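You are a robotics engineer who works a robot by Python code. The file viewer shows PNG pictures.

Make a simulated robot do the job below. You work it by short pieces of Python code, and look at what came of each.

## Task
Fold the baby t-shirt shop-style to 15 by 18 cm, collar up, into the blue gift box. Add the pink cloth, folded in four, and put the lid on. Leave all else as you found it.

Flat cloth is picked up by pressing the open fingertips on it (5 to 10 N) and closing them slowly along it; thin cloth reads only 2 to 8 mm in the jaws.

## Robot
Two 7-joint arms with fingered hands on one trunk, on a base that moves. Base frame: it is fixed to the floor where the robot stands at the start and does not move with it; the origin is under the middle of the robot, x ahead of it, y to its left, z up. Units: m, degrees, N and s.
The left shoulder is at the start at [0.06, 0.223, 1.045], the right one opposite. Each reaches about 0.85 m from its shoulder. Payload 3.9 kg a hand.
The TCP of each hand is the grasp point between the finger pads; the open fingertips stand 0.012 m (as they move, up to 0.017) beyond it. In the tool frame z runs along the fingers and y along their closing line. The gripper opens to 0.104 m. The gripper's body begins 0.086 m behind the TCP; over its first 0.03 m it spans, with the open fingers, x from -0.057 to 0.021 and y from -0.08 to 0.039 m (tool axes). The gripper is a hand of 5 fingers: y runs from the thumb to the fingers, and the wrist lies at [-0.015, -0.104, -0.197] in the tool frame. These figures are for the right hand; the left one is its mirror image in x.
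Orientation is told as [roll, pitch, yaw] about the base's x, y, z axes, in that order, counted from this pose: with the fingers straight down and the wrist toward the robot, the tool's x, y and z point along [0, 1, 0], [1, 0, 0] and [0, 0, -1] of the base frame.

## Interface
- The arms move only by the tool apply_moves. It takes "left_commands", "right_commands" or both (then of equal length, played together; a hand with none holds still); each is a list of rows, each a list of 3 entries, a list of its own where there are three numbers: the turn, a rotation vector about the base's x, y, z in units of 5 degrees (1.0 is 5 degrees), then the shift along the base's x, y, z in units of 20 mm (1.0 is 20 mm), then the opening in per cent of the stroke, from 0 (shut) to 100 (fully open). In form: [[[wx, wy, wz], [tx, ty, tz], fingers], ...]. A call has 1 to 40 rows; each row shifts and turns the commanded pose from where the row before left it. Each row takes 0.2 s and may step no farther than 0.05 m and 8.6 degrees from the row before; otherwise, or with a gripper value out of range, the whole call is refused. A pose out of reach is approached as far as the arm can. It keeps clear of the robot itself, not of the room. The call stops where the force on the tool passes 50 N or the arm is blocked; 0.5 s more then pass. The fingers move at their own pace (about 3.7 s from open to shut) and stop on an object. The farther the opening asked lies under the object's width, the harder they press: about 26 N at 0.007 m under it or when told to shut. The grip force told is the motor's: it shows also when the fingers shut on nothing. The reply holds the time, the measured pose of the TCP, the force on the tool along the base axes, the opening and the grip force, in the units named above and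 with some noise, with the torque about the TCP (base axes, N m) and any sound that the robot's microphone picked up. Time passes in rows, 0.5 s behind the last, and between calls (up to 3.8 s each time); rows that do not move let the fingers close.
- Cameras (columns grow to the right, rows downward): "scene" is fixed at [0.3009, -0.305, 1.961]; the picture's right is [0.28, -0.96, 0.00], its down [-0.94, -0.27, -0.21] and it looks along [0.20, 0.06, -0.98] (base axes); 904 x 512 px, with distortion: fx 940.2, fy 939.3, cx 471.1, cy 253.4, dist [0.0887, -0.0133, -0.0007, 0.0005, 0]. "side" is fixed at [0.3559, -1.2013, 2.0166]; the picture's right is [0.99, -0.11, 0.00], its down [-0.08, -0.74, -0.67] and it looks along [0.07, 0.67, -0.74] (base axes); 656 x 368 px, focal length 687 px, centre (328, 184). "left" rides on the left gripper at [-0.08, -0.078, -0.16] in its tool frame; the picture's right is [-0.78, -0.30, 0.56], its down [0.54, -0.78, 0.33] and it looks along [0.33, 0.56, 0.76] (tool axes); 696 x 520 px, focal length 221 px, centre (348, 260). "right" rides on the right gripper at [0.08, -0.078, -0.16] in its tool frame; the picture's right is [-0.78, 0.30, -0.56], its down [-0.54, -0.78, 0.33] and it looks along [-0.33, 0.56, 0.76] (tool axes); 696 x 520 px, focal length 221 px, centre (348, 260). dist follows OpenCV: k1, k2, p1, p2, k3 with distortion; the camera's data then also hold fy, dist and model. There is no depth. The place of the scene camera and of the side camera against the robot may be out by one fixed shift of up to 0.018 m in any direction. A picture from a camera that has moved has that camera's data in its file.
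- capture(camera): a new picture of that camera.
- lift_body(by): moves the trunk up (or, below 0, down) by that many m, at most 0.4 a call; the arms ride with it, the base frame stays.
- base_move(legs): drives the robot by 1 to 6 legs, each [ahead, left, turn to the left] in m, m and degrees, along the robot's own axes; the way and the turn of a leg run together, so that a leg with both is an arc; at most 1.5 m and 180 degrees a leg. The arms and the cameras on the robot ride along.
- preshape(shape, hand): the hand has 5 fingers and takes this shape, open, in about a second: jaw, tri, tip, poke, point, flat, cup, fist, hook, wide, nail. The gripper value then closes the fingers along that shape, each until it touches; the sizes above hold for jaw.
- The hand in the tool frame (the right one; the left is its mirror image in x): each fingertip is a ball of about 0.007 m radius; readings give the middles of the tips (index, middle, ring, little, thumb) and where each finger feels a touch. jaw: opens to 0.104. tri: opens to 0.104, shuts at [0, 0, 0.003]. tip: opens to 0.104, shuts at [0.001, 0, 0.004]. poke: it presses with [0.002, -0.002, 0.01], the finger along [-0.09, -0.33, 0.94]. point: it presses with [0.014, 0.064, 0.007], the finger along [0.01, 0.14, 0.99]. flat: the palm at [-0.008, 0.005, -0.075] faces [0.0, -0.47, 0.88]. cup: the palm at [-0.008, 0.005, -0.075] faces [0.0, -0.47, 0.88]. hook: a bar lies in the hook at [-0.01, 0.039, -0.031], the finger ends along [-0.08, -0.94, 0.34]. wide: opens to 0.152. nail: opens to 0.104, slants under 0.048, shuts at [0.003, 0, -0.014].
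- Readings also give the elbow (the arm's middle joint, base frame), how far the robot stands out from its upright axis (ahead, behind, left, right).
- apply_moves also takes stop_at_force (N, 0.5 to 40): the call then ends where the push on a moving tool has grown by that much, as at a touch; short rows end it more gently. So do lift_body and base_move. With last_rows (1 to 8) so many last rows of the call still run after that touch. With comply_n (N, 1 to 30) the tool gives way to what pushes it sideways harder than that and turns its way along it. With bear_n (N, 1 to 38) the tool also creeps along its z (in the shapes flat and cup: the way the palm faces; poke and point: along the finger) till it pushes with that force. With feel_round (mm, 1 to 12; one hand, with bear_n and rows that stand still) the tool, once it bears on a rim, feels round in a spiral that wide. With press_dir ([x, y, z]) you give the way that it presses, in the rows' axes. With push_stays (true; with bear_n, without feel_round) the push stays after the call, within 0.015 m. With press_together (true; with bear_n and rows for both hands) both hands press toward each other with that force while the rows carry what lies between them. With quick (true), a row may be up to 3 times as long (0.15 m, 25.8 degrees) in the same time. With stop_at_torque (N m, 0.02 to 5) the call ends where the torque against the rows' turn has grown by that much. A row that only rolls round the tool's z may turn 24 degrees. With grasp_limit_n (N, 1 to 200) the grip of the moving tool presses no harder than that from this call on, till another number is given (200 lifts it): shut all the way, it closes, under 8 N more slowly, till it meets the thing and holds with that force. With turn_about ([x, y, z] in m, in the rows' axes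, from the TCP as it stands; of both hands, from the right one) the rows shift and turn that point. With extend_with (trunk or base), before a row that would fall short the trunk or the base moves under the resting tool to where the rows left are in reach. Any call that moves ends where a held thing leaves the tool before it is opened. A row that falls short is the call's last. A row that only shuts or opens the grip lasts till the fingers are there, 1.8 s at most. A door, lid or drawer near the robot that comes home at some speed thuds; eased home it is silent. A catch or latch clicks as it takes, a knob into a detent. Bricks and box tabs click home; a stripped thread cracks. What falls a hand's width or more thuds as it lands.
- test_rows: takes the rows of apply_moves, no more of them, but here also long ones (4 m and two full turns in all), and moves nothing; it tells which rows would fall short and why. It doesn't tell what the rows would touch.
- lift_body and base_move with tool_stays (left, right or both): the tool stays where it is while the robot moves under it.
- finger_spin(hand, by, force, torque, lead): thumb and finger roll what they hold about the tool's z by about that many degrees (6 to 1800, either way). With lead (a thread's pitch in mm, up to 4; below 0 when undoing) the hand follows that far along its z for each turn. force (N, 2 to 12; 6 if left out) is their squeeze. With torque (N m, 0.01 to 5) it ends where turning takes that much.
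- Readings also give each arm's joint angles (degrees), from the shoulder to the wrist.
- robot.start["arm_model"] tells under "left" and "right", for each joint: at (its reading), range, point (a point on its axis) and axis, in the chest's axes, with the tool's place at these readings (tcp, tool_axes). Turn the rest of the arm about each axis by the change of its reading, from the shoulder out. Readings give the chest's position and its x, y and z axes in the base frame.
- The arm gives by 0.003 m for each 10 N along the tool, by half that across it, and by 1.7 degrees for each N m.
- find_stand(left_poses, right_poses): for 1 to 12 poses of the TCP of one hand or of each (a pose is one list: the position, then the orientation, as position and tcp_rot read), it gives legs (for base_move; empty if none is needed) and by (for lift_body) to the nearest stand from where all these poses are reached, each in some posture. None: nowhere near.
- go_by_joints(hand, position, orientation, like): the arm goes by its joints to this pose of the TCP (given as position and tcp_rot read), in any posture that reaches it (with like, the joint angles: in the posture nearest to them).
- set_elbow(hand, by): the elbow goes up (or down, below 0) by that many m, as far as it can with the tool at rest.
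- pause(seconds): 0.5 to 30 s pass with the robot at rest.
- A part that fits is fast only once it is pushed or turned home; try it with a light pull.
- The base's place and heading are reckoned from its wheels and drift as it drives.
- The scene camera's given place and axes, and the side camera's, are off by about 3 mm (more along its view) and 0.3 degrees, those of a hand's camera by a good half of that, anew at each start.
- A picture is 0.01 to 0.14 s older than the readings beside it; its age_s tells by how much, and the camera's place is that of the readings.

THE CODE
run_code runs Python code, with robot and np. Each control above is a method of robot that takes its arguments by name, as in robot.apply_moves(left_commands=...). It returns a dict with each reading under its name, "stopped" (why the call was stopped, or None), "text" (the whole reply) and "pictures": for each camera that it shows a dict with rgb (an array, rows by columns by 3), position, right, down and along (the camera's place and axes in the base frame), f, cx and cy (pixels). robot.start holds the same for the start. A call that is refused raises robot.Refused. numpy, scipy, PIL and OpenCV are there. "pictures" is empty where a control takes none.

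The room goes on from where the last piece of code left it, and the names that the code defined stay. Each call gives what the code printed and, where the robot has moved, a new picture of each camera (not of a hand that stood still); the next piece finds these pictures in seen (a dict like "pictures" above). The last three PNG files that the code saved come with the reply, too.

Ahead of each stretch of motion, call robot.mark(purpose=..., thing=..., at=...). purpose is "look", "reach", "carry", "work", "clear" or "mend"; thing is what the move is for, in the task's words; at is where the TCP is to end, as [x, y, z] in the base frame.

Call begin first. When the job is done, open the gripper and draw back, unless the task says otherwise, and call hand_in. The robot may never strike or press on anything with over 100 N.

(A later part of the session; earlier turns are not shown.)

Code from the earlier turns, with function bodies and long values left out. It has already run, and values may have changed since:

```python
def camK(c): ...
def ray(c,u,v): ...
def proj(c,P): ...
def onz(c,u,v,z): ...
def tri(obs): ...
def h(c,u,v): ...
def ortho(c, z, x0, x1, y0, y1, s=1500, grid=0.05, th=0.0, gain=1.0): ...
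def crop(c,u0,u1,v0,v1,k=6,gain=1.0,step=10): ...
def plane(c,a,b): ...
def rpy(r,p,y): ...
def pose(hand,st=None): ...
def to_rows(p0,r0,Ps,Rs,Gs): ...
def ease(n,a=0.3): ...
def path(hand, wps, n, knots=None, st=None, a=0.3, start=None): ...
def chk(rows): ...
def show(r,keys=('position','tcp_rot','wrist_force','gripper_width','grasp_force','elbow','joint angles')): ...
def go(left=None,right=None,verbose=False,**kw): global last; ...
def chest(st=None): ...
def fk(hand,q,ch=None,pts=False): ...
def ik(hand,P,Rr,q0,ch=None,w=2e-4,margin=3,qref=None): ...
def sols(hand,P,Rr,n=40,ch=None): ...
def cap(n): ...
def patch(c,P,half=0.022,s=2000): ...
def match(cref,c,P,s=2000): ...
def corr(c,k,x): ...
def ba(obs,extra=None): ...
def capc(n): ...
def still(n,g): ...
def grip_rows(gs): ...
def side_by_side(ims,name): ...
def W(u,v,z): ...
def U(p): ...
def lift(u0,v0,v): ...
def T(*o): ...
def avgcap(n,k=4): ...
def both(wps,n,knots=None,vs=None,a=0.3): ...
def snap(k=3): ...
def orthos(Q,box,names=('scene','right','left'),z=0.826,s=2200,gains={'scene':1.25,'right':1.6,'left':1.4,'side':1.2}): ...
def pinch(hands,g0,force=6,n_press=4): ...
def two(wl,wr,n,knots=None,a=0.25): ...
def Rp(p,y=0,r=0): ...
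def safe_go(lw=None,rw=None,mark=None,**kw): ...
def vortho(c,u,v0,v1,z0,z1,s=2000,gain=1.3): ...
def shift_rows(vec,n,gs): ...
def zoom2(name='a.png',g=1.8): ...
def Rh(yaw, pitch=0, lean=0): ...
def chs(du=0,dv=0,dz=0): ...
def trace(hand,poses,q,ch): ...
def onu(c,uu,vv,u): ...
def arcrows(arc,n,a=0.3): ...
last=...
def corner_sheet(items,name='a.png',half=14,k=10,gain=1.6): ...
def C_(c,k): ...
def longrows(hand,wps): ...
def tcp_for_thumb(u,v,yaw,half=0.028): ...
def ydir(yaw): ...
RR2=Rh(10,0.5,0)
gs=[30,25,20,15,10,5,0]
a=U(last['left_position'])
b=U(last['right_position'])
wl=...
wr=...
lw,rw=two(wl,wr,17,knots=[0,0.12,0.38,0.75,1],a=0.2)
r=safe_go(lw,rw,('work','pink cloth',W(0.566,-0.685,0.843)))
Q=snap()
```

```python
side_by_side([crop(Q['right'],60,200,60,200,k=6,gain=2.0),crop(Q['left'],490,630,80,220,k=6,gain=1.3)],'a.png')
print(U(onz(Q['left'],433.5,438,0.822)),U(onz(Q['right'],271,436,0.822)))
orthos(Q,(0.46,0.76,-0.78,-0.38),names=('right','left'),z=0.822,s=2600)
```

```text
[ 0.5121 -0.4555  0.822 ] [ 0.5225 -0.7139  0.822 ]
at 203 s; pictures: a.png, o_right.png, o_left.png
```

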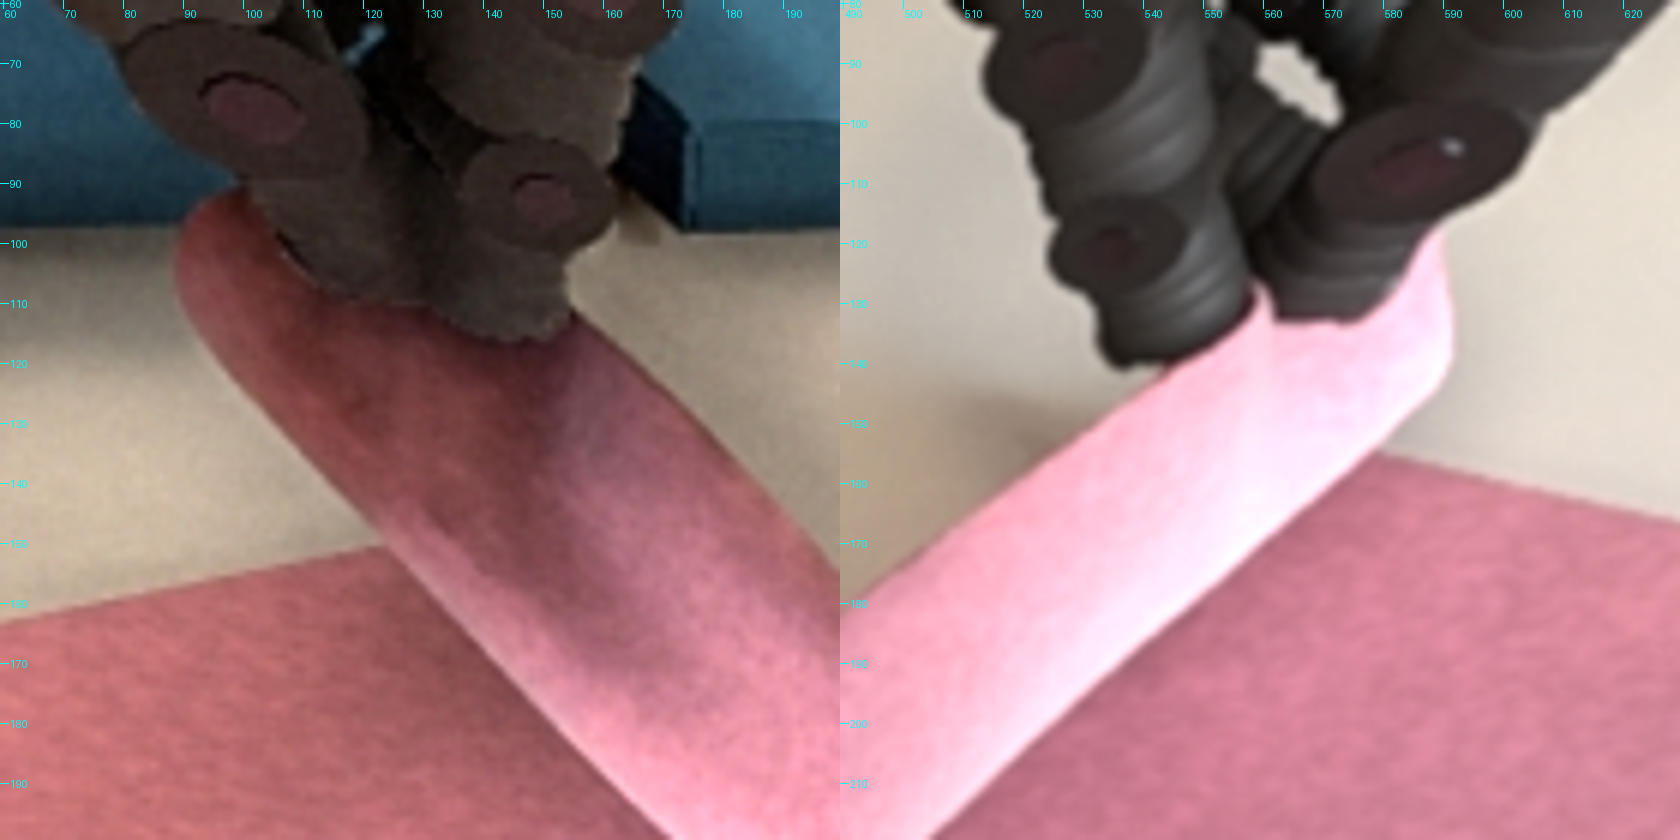

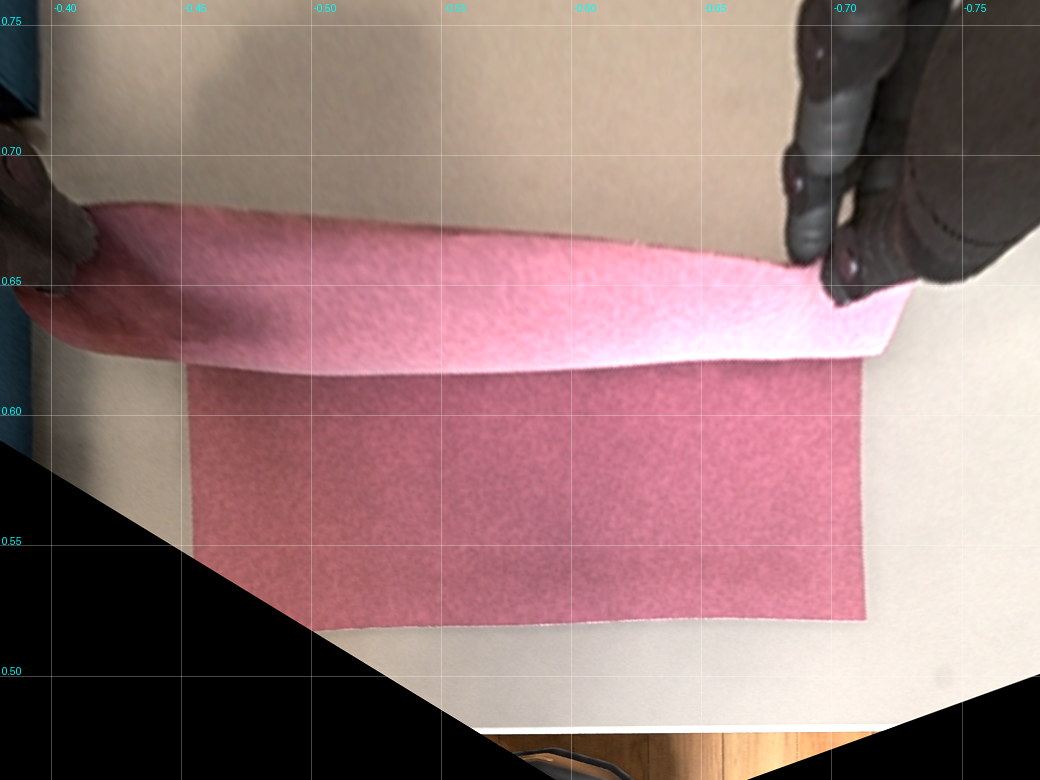

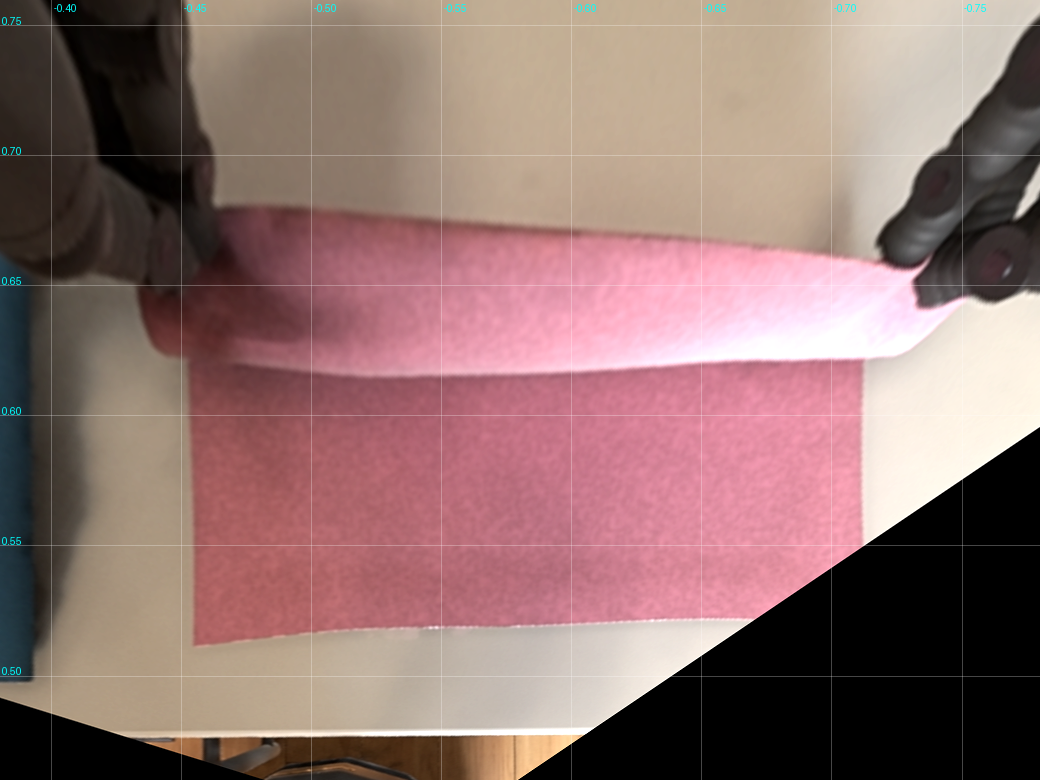

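```python
wl=[(0.588,-0.4745,0.877,Rh(-10,-21,0),0),(0.564,-0.474,0.854,Rh(-8,-32,0),0)]
wr=[(0.594,-0.686,0.871,Rh(18,-14,0),0),(0.571,-0.687,0.852,Rh(22,-19,0),0)]
lw,rw=two(wl,wr,9,knots=[0,0.5,1],a=0.25)
r=safe_go(lw,rw,('work','pink cloth',W(0.571,-0.687,0.852)))
Q=snap()
orthos(Q,(0.46,0.76,-0.78,-0.38),names=('scene','right','left'),z=0.830,s=2600)
```

```text
t 205.3 stopped None
  left {'position': [0.507, -0.5339, 0.8539], 'tcp_rot': [0.3, -32.1, -14.8], 'wrist_force': [-0.7, -0.9, 0.2], 'gripper_width': 0.0, 'grasp_force': 14.4, 'elbow': [0.46, -0.214, 1.054], 'joint angles': [102.3, 3.8, -108.5, 125.6, 16.3, -100.0, 111.6]}
  right {'position': [0.49, -0.746, 0.8519], 'tcp_rot': [-0.2, -19.1, 15.4], 'wrist_force': [0.5, 1.2, 0.4], 'gripper_width': 0.0, 'grasp_force': 13.8, 'elbow': [0.105, -0.992, 1.054], 'joint angles': [88.0, 99.3, -89.7, 141.8, 40.4, -36.3, 52.0]}
at 205 s; pictures: scene, right, left, side, o_scene.png, o_right.png, o_left.png
```

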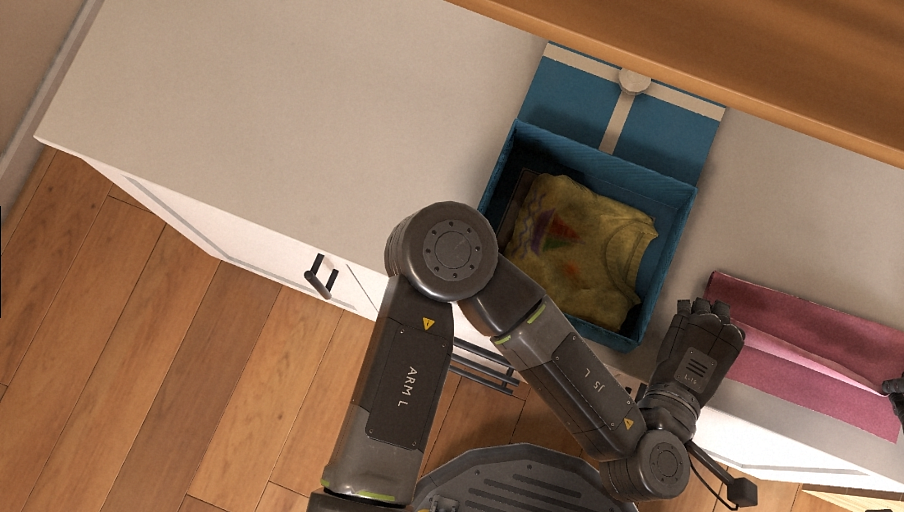

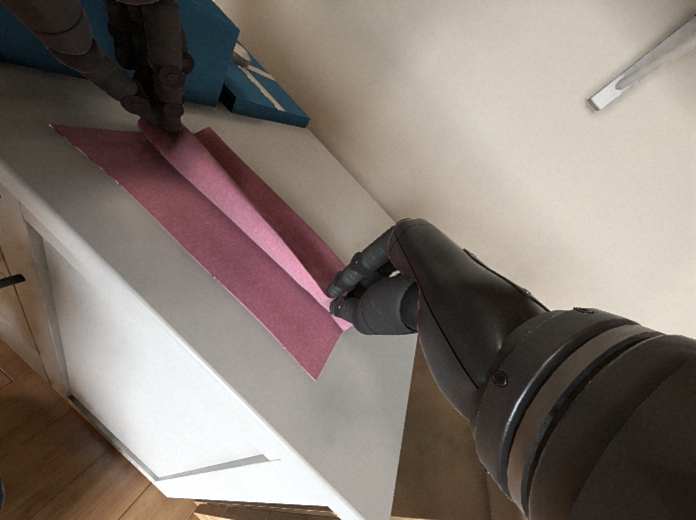

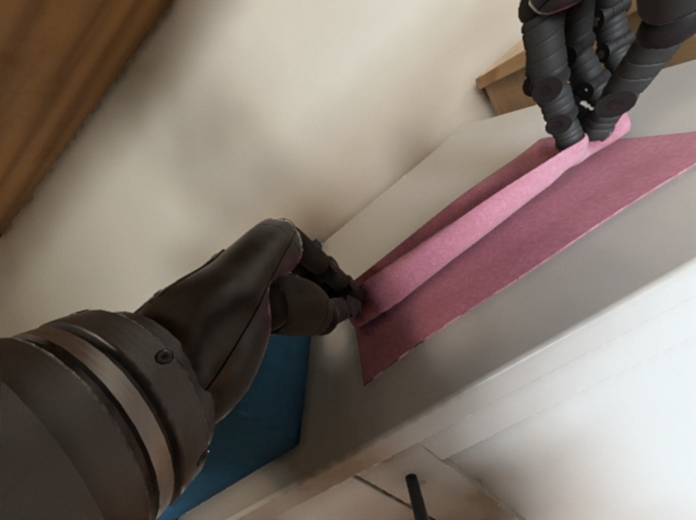

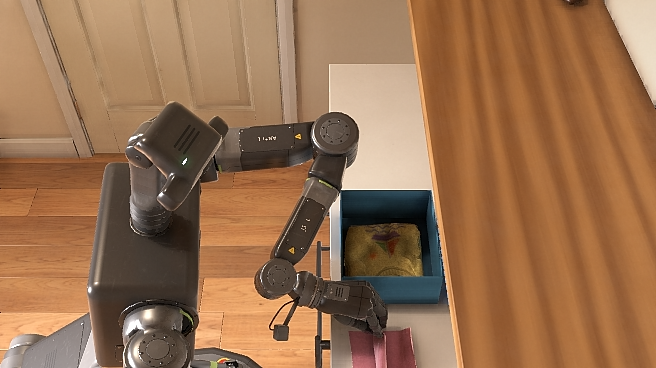

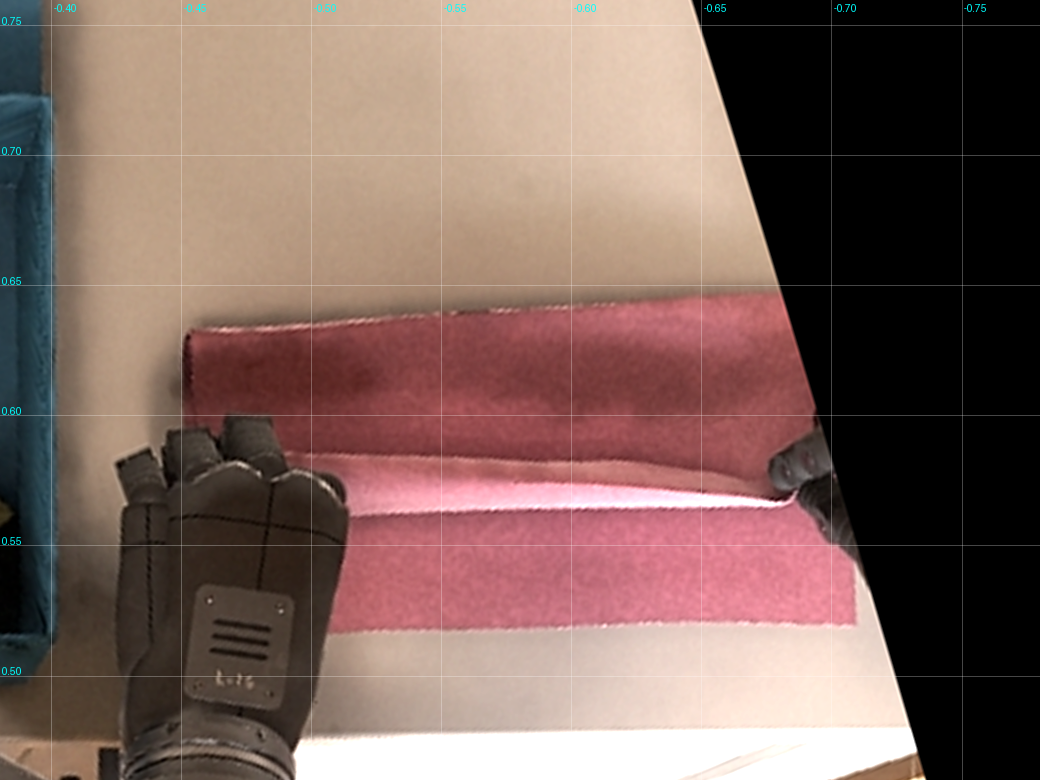

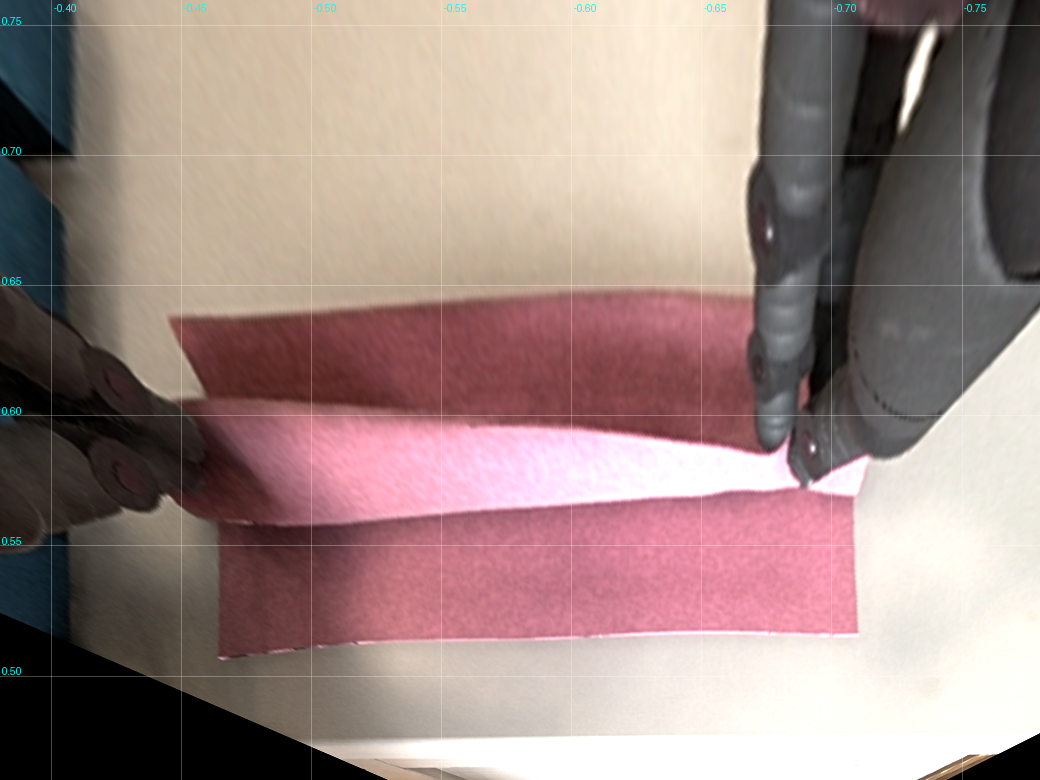

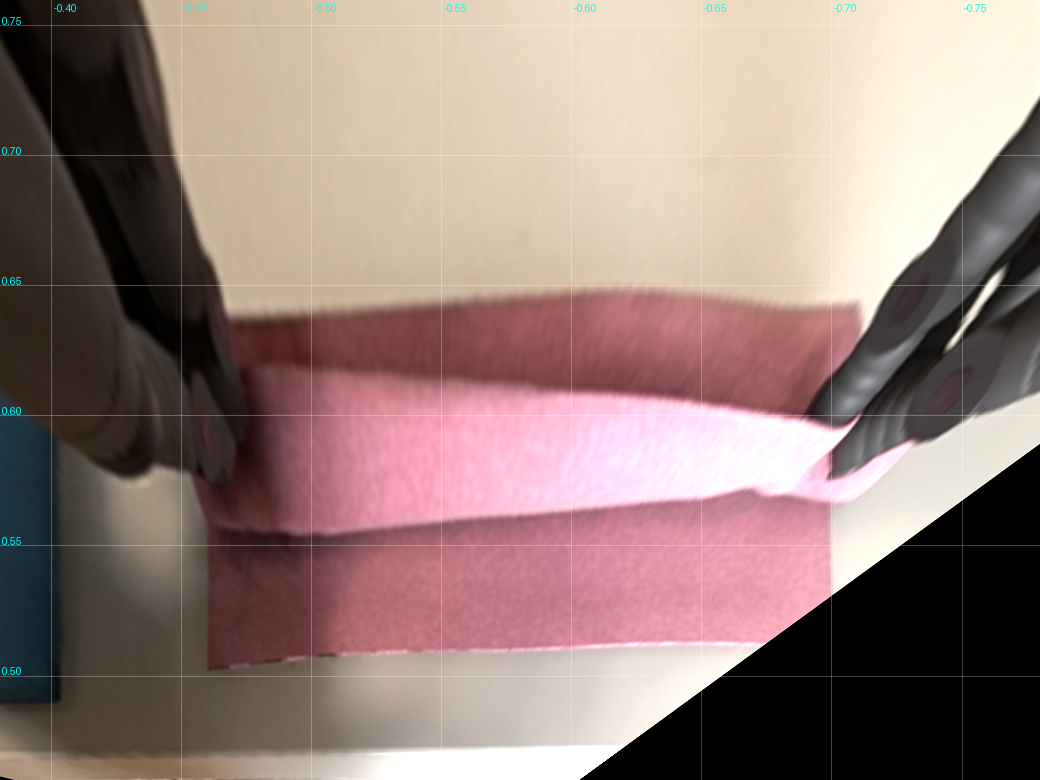

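```python
wl=[(0.563,-0.474,0.857,Rh(-8,-31,0),22),(0.556,-0.475,0.872,Rh(-11,-26,0),36),(0.548,-0.477,0.905,Rh(-22,-15,1),38)]
wr=[(0.571,-0.687,0.855,Rh(22,-18,0),22),(0.568,-0.685,0.872,Rh(26,-15,0),36),(0.570,-0.678,0.905,Rh(35,-9,0),38)]
lw,rw=two(wl,wr,12,knots=[0,0.3,0.6,1],a=0.15)
r=safe_go(lw,rw,('clear','pink cloth',W(0.57,-0.678,0.905)))
Q=snap()
orthos(Q,(0.46,0.76,-0.78,-0.38),names=('scene','right','left'),z=0.826,s=2600)
```

```text
t 208.2 stopped None
  left {'position': [0.4917, -0.5361, 0.9052], 'tcp_rot': [0.4, -15.8, -28.4], 'wrist_force': [-0.2, 0.3, 0.2], 'gripper_width': 0.0389, 'grasp_force': 0.0, 'elbow': [0.451, -0.161, 1.099], 'joint angles': [109.3, 13.4, -93.6, 125.5, 43.3, -80.5, 90.6]}
  right {'position': [0.4915, -0.7385, 0.9053], 'tcp_rot': [0.1, -9.2, 28.6], 'wrist_force': [0.3, -0.2, 0.1], 'gripper_width': 0.0397, 'grasp_force': 0.0, 'elbow': [0.137, -0.994, 1.053], 'joint angles': [91.9, 93.5, -73.8, 133.1, 85.0, -50.6, 15.2]}
at 208 s; pictures: scene, right, left, side, o_scene.png, o_right.png, o_left.png
```

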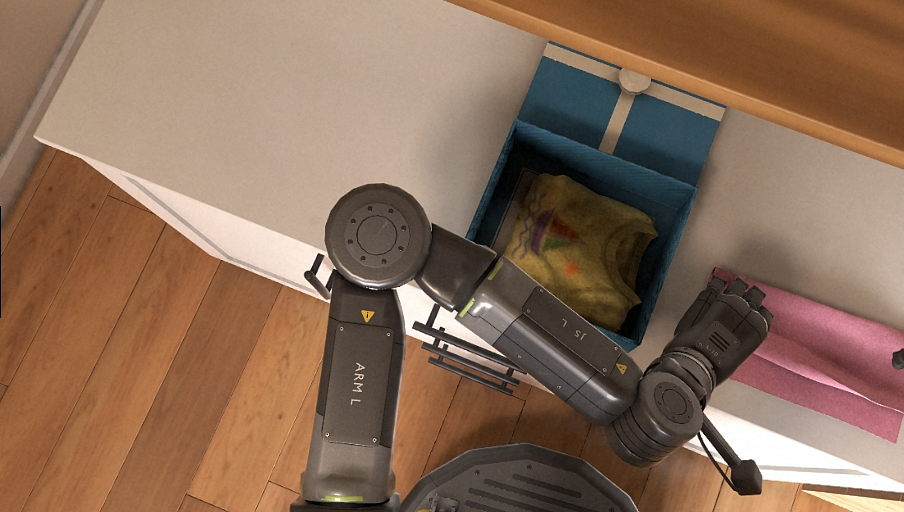

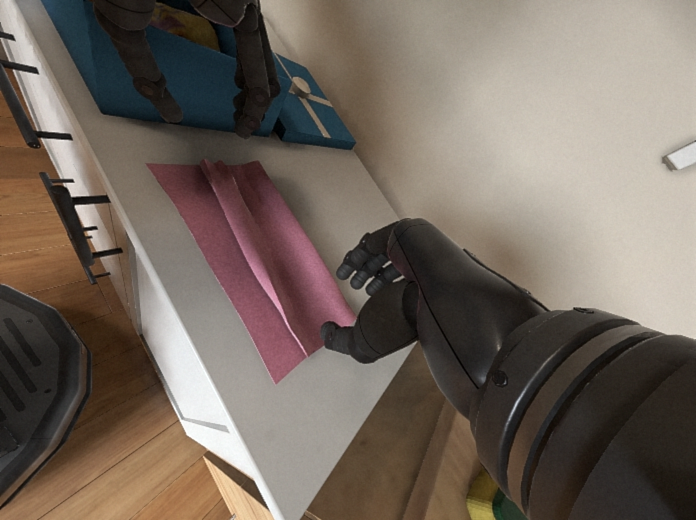

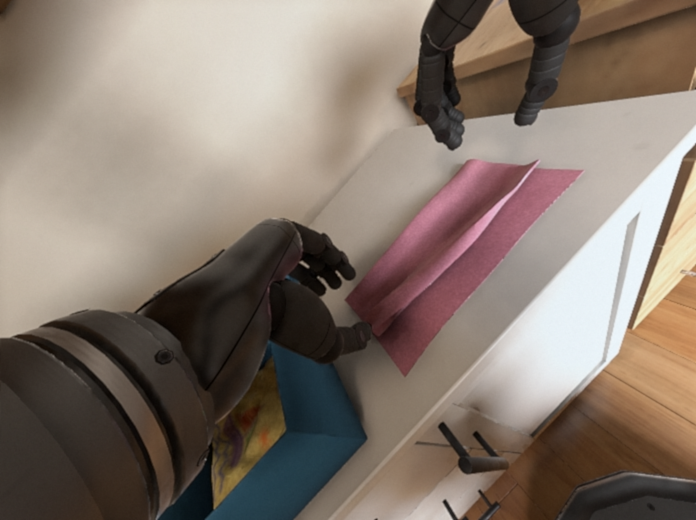

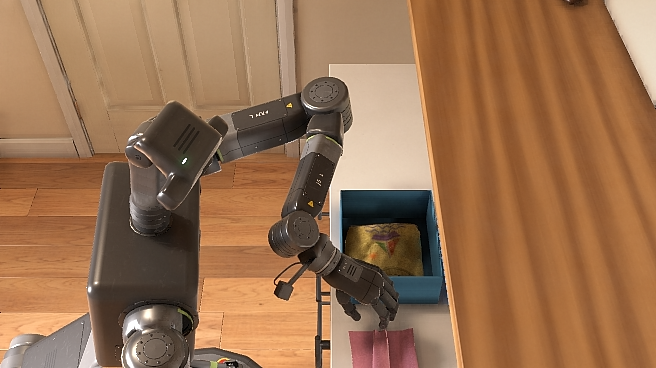

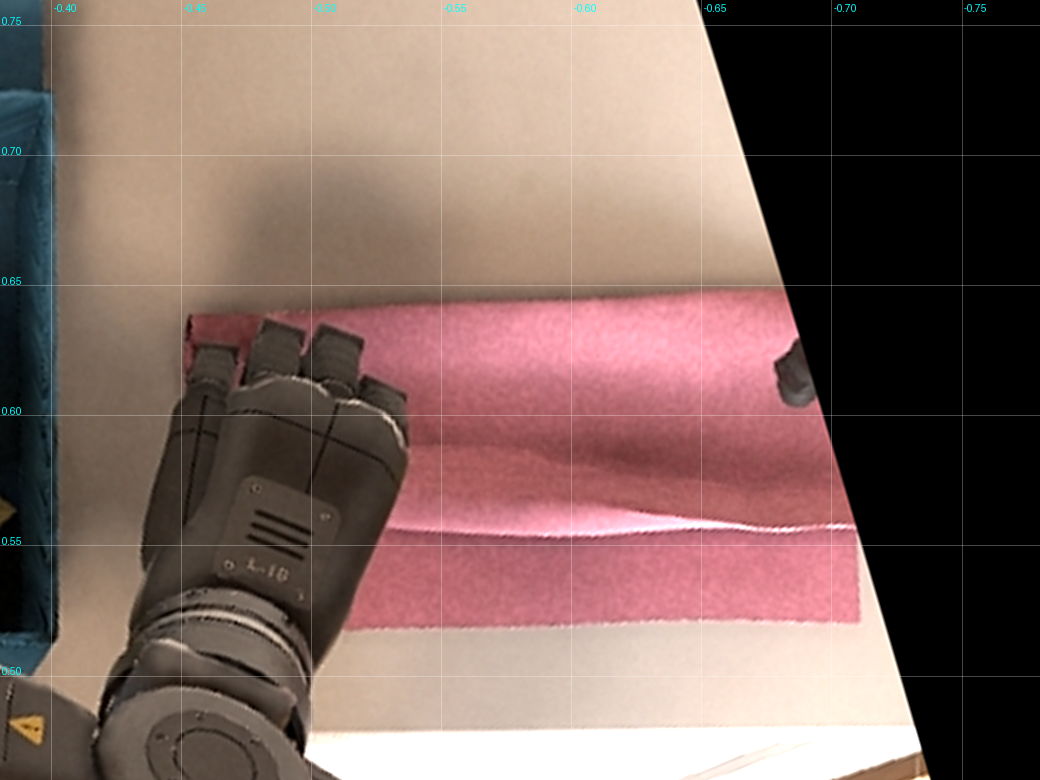

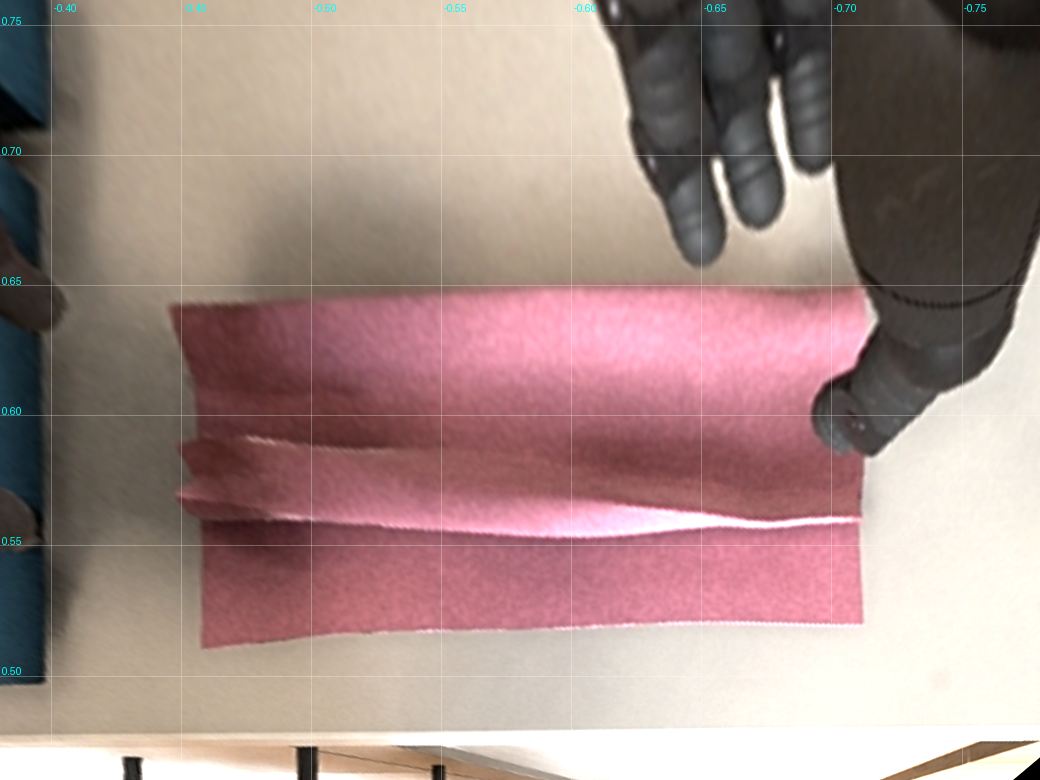

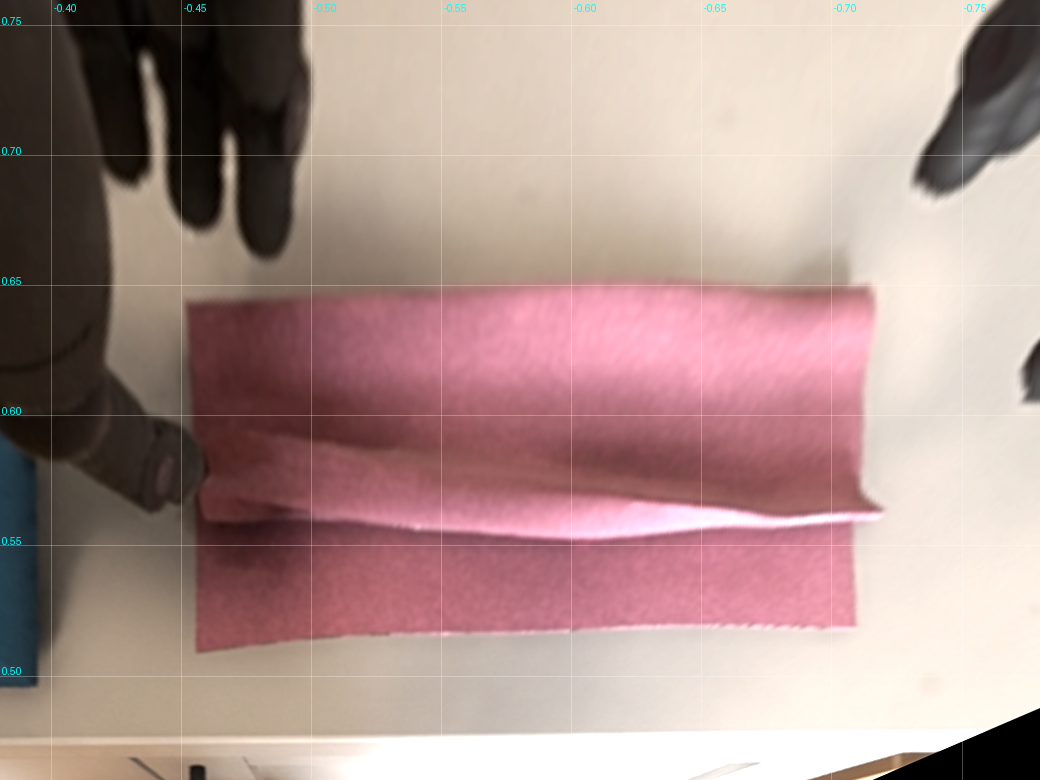

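```python
side_by_side([crop(Q['right'],135,275,140,240,k=6,gain=1.9),crop(Q['right'],255,375,290,390,k=6,gain=1.6)],'a.png')
side_by_side([crop(Q['left'],335,455,280,380,k=6,gain=1.6),crop(Q['left'],450,590,140,240,k=6,gain=1.2)],'b.png')
side_by_side([crop(Q['scene'],764,904,290,450,k=5,gain=1.3),crop(Q['side'],340,430,308,368,k=10,gain=1.3)],'c.png')
```

```text
at 208 s; pictures: a.png, b.png, c.png
```

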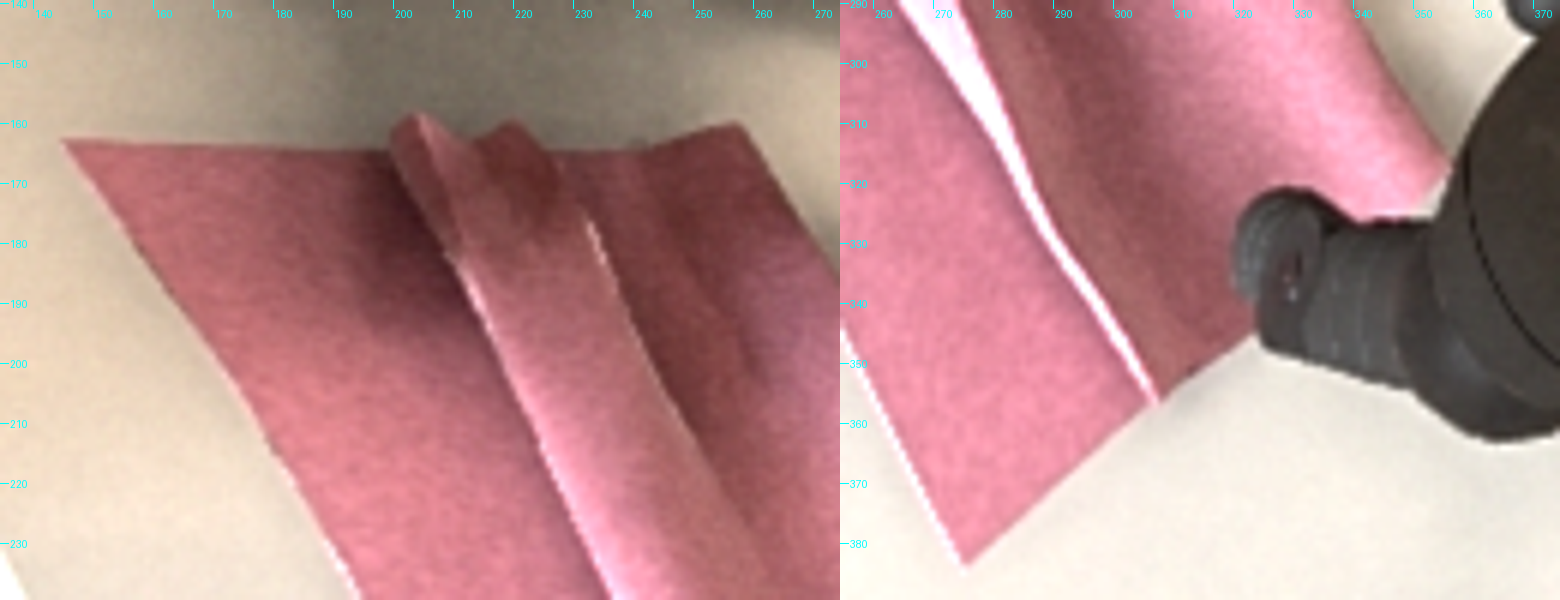

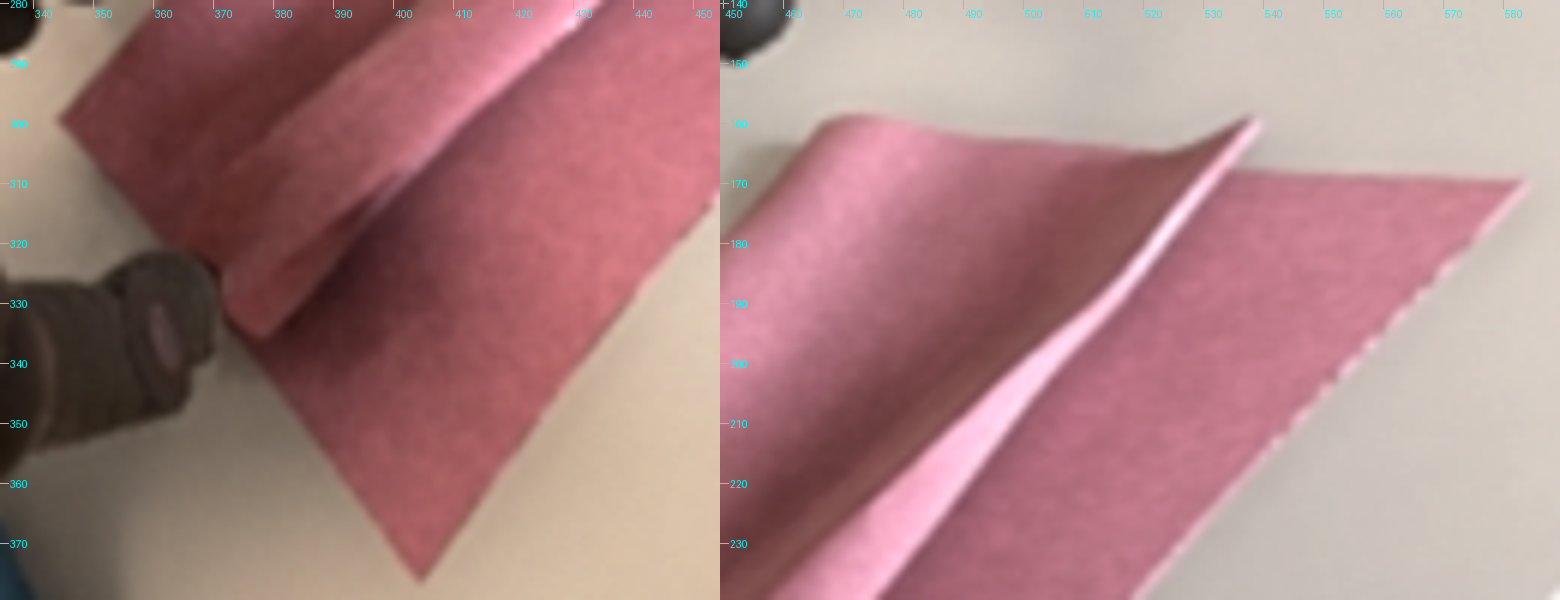

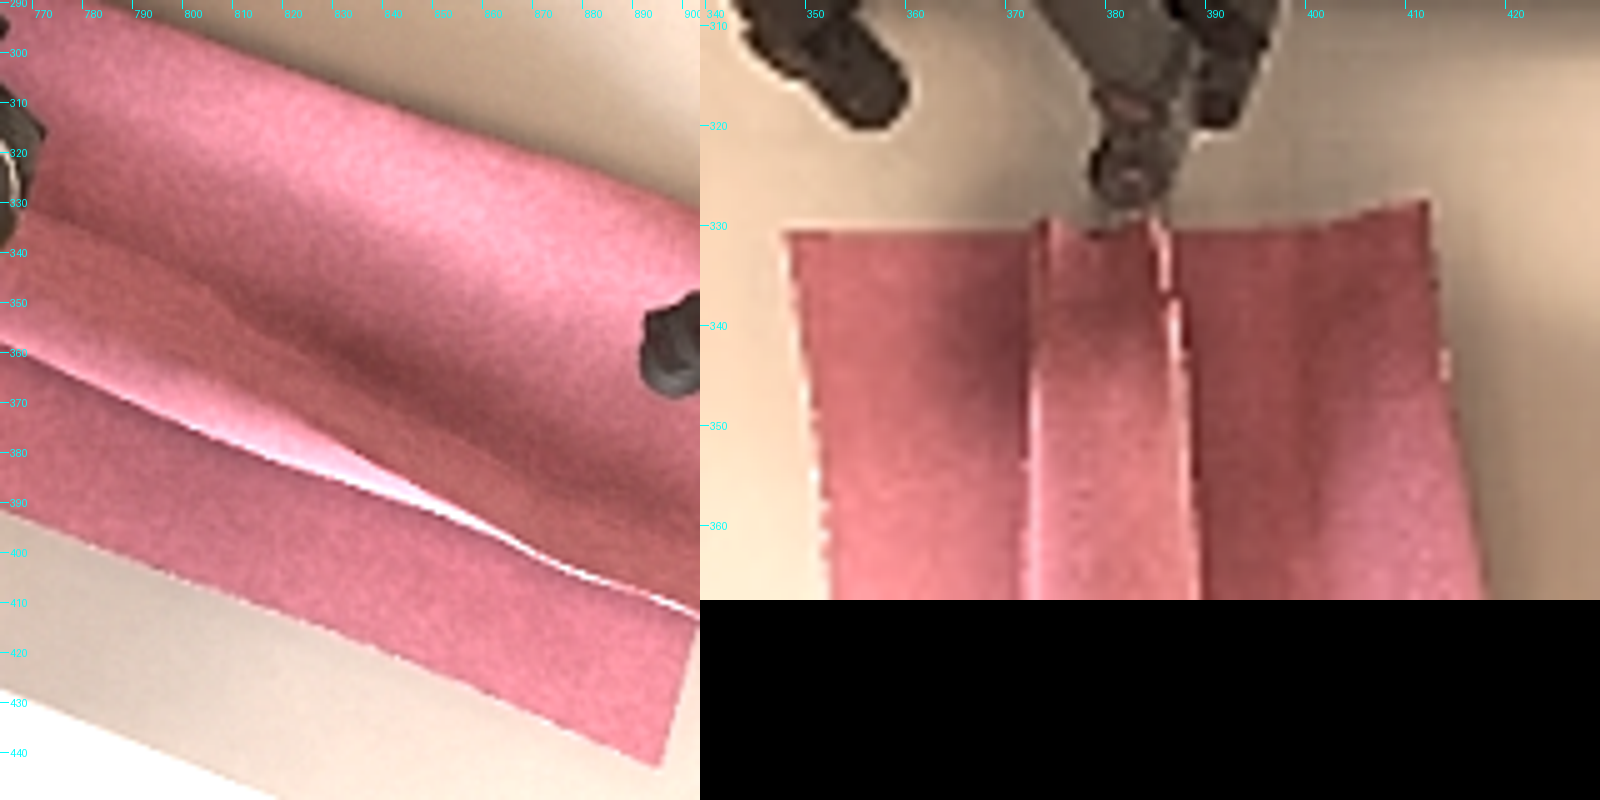

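```python
print('right peak',T(('left',539,159.5),('right',307,357)))
print('left hem corner',T(('right',220,159.5),('side',385,329)),'nose',T(('right',204,158.5),('side',374,329)))
RLs=Rh(-15,-0.5,0);RRs=Rh(18,-0.5,0)
wl=[(0.598,-0.489,0.885,Rh(-17,-4,0),16),(0.610,-0.492,0.843,RLs,10)]
wr=[(0.598,-0.672,0.885,Rh(22,-3,0),16),(0.606,-0.670,0.843,RRs,10)]
lw,rw=two(wl,wr,9,knots=[0,0.55,1],a=0.25)
r=safe_go(lw,rw,('mend','pink cloth',W(0.56,-0.685,0.835)))
if r is not None and r['stopped'] is None:
    gs=list(range(15,100,5))
    lw=still(5,10)+shift_rows(-0.0445*ydir(-15),len(gs),gs)+still(1,95)
    rw=still(5,10)+shift_rows(-0.0445*ydir(18),len(gs),gs)+still(1,95)
    r=safe_go(lw,rw,None,bear_n=4)
    print(U(last['left_position']),U(last['right_position']),r.get('left_touch'),r.get('right_touch'))
Q=snap()
orthos(Q,(0.46,0.76,-0.78,-0.38),names=('scene','right','left'),z=0.826,s=2600)
```

```text
right peak (array([ 0.5546, -0.7094,  0.836 ]), array([0.0001, 0.0001]))
left hem corner (array([ 0.5823, -0.4577,  0.835 ]), array([0.0007, 0.0007])) nose (array([ 0.561 , -0.4619,  0.8405]), array([0.0002, 0.0002]))
t 210.4 stopped None
  left {'position': [0.5519, -0.5565, 0.8425], 'tcp_rot': [-0.1, -0.5, -21.2], 'wrist_force': [0.0, 0.3, 0.2], 'gripper_width': 0.0127, 'grasp_force': 0.0, 'elbow': [0.459, -0.2, 1.07], 'joint angles': [104.0, 6.4, -95.6, 101.3, 56.0, -74.8, 80.0]}
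  right {'position': [0.5273, -0.7328, 0.8425], 'tcp_rot': [-0.1, -0.4, 11.8], 'wrist_force': [0.5, 0.1, -0.1], 'gripper_width': 0.0111, 'grasp_force': 0.0, 'elbow': [0.214, -0.984, 1.039], 'joint angles': [91.1, 79.9, -82.0, 129.2, 63.2, -61.9, 44.0]}
t 215.5 stopped None
  left {'position': [0.5107, -0.5391, 0.8307], 'tcp_rot': [-0.1, -0.6, -21.2], 'wrist_force': [-0.7, 1.1, 4.0], 'gripper_width': 0.094, 'grasp_force': 0.0, 'elbow': [0.458, -0.186, 1.062], 'joint angles': [102.7, 8.8, -96.4, 111.2, 52.7, -78.9, 86.6]}
  right {'position': [0.4826, -0.7413, 0.831], 'tcp_rot': [-0.1, -0.4, 11.7], 'wrist_force': [-0.5, -0.4, 3.1], 'gripper_width': 0.0964, 'grasp_force': 0.0, 'elbow': [0.17, -0.992, 1.044], 'joint angles': [87.9, 87.8, -82.4, 136.7, 60.8, -59.1, 45.4]}
[ 0.5676 -0.4788  0.8307] [ 0.5622 -0.6829  0.831 ] [None, [0.0088, 0.0594, 0.0112], None, None, None] [None, [-0.007, 0.0587, 0.0119], None, None, None]
at 216 s; pictures: scene, right, left, side, o_scene.png, o_right.png, o_left.png
```

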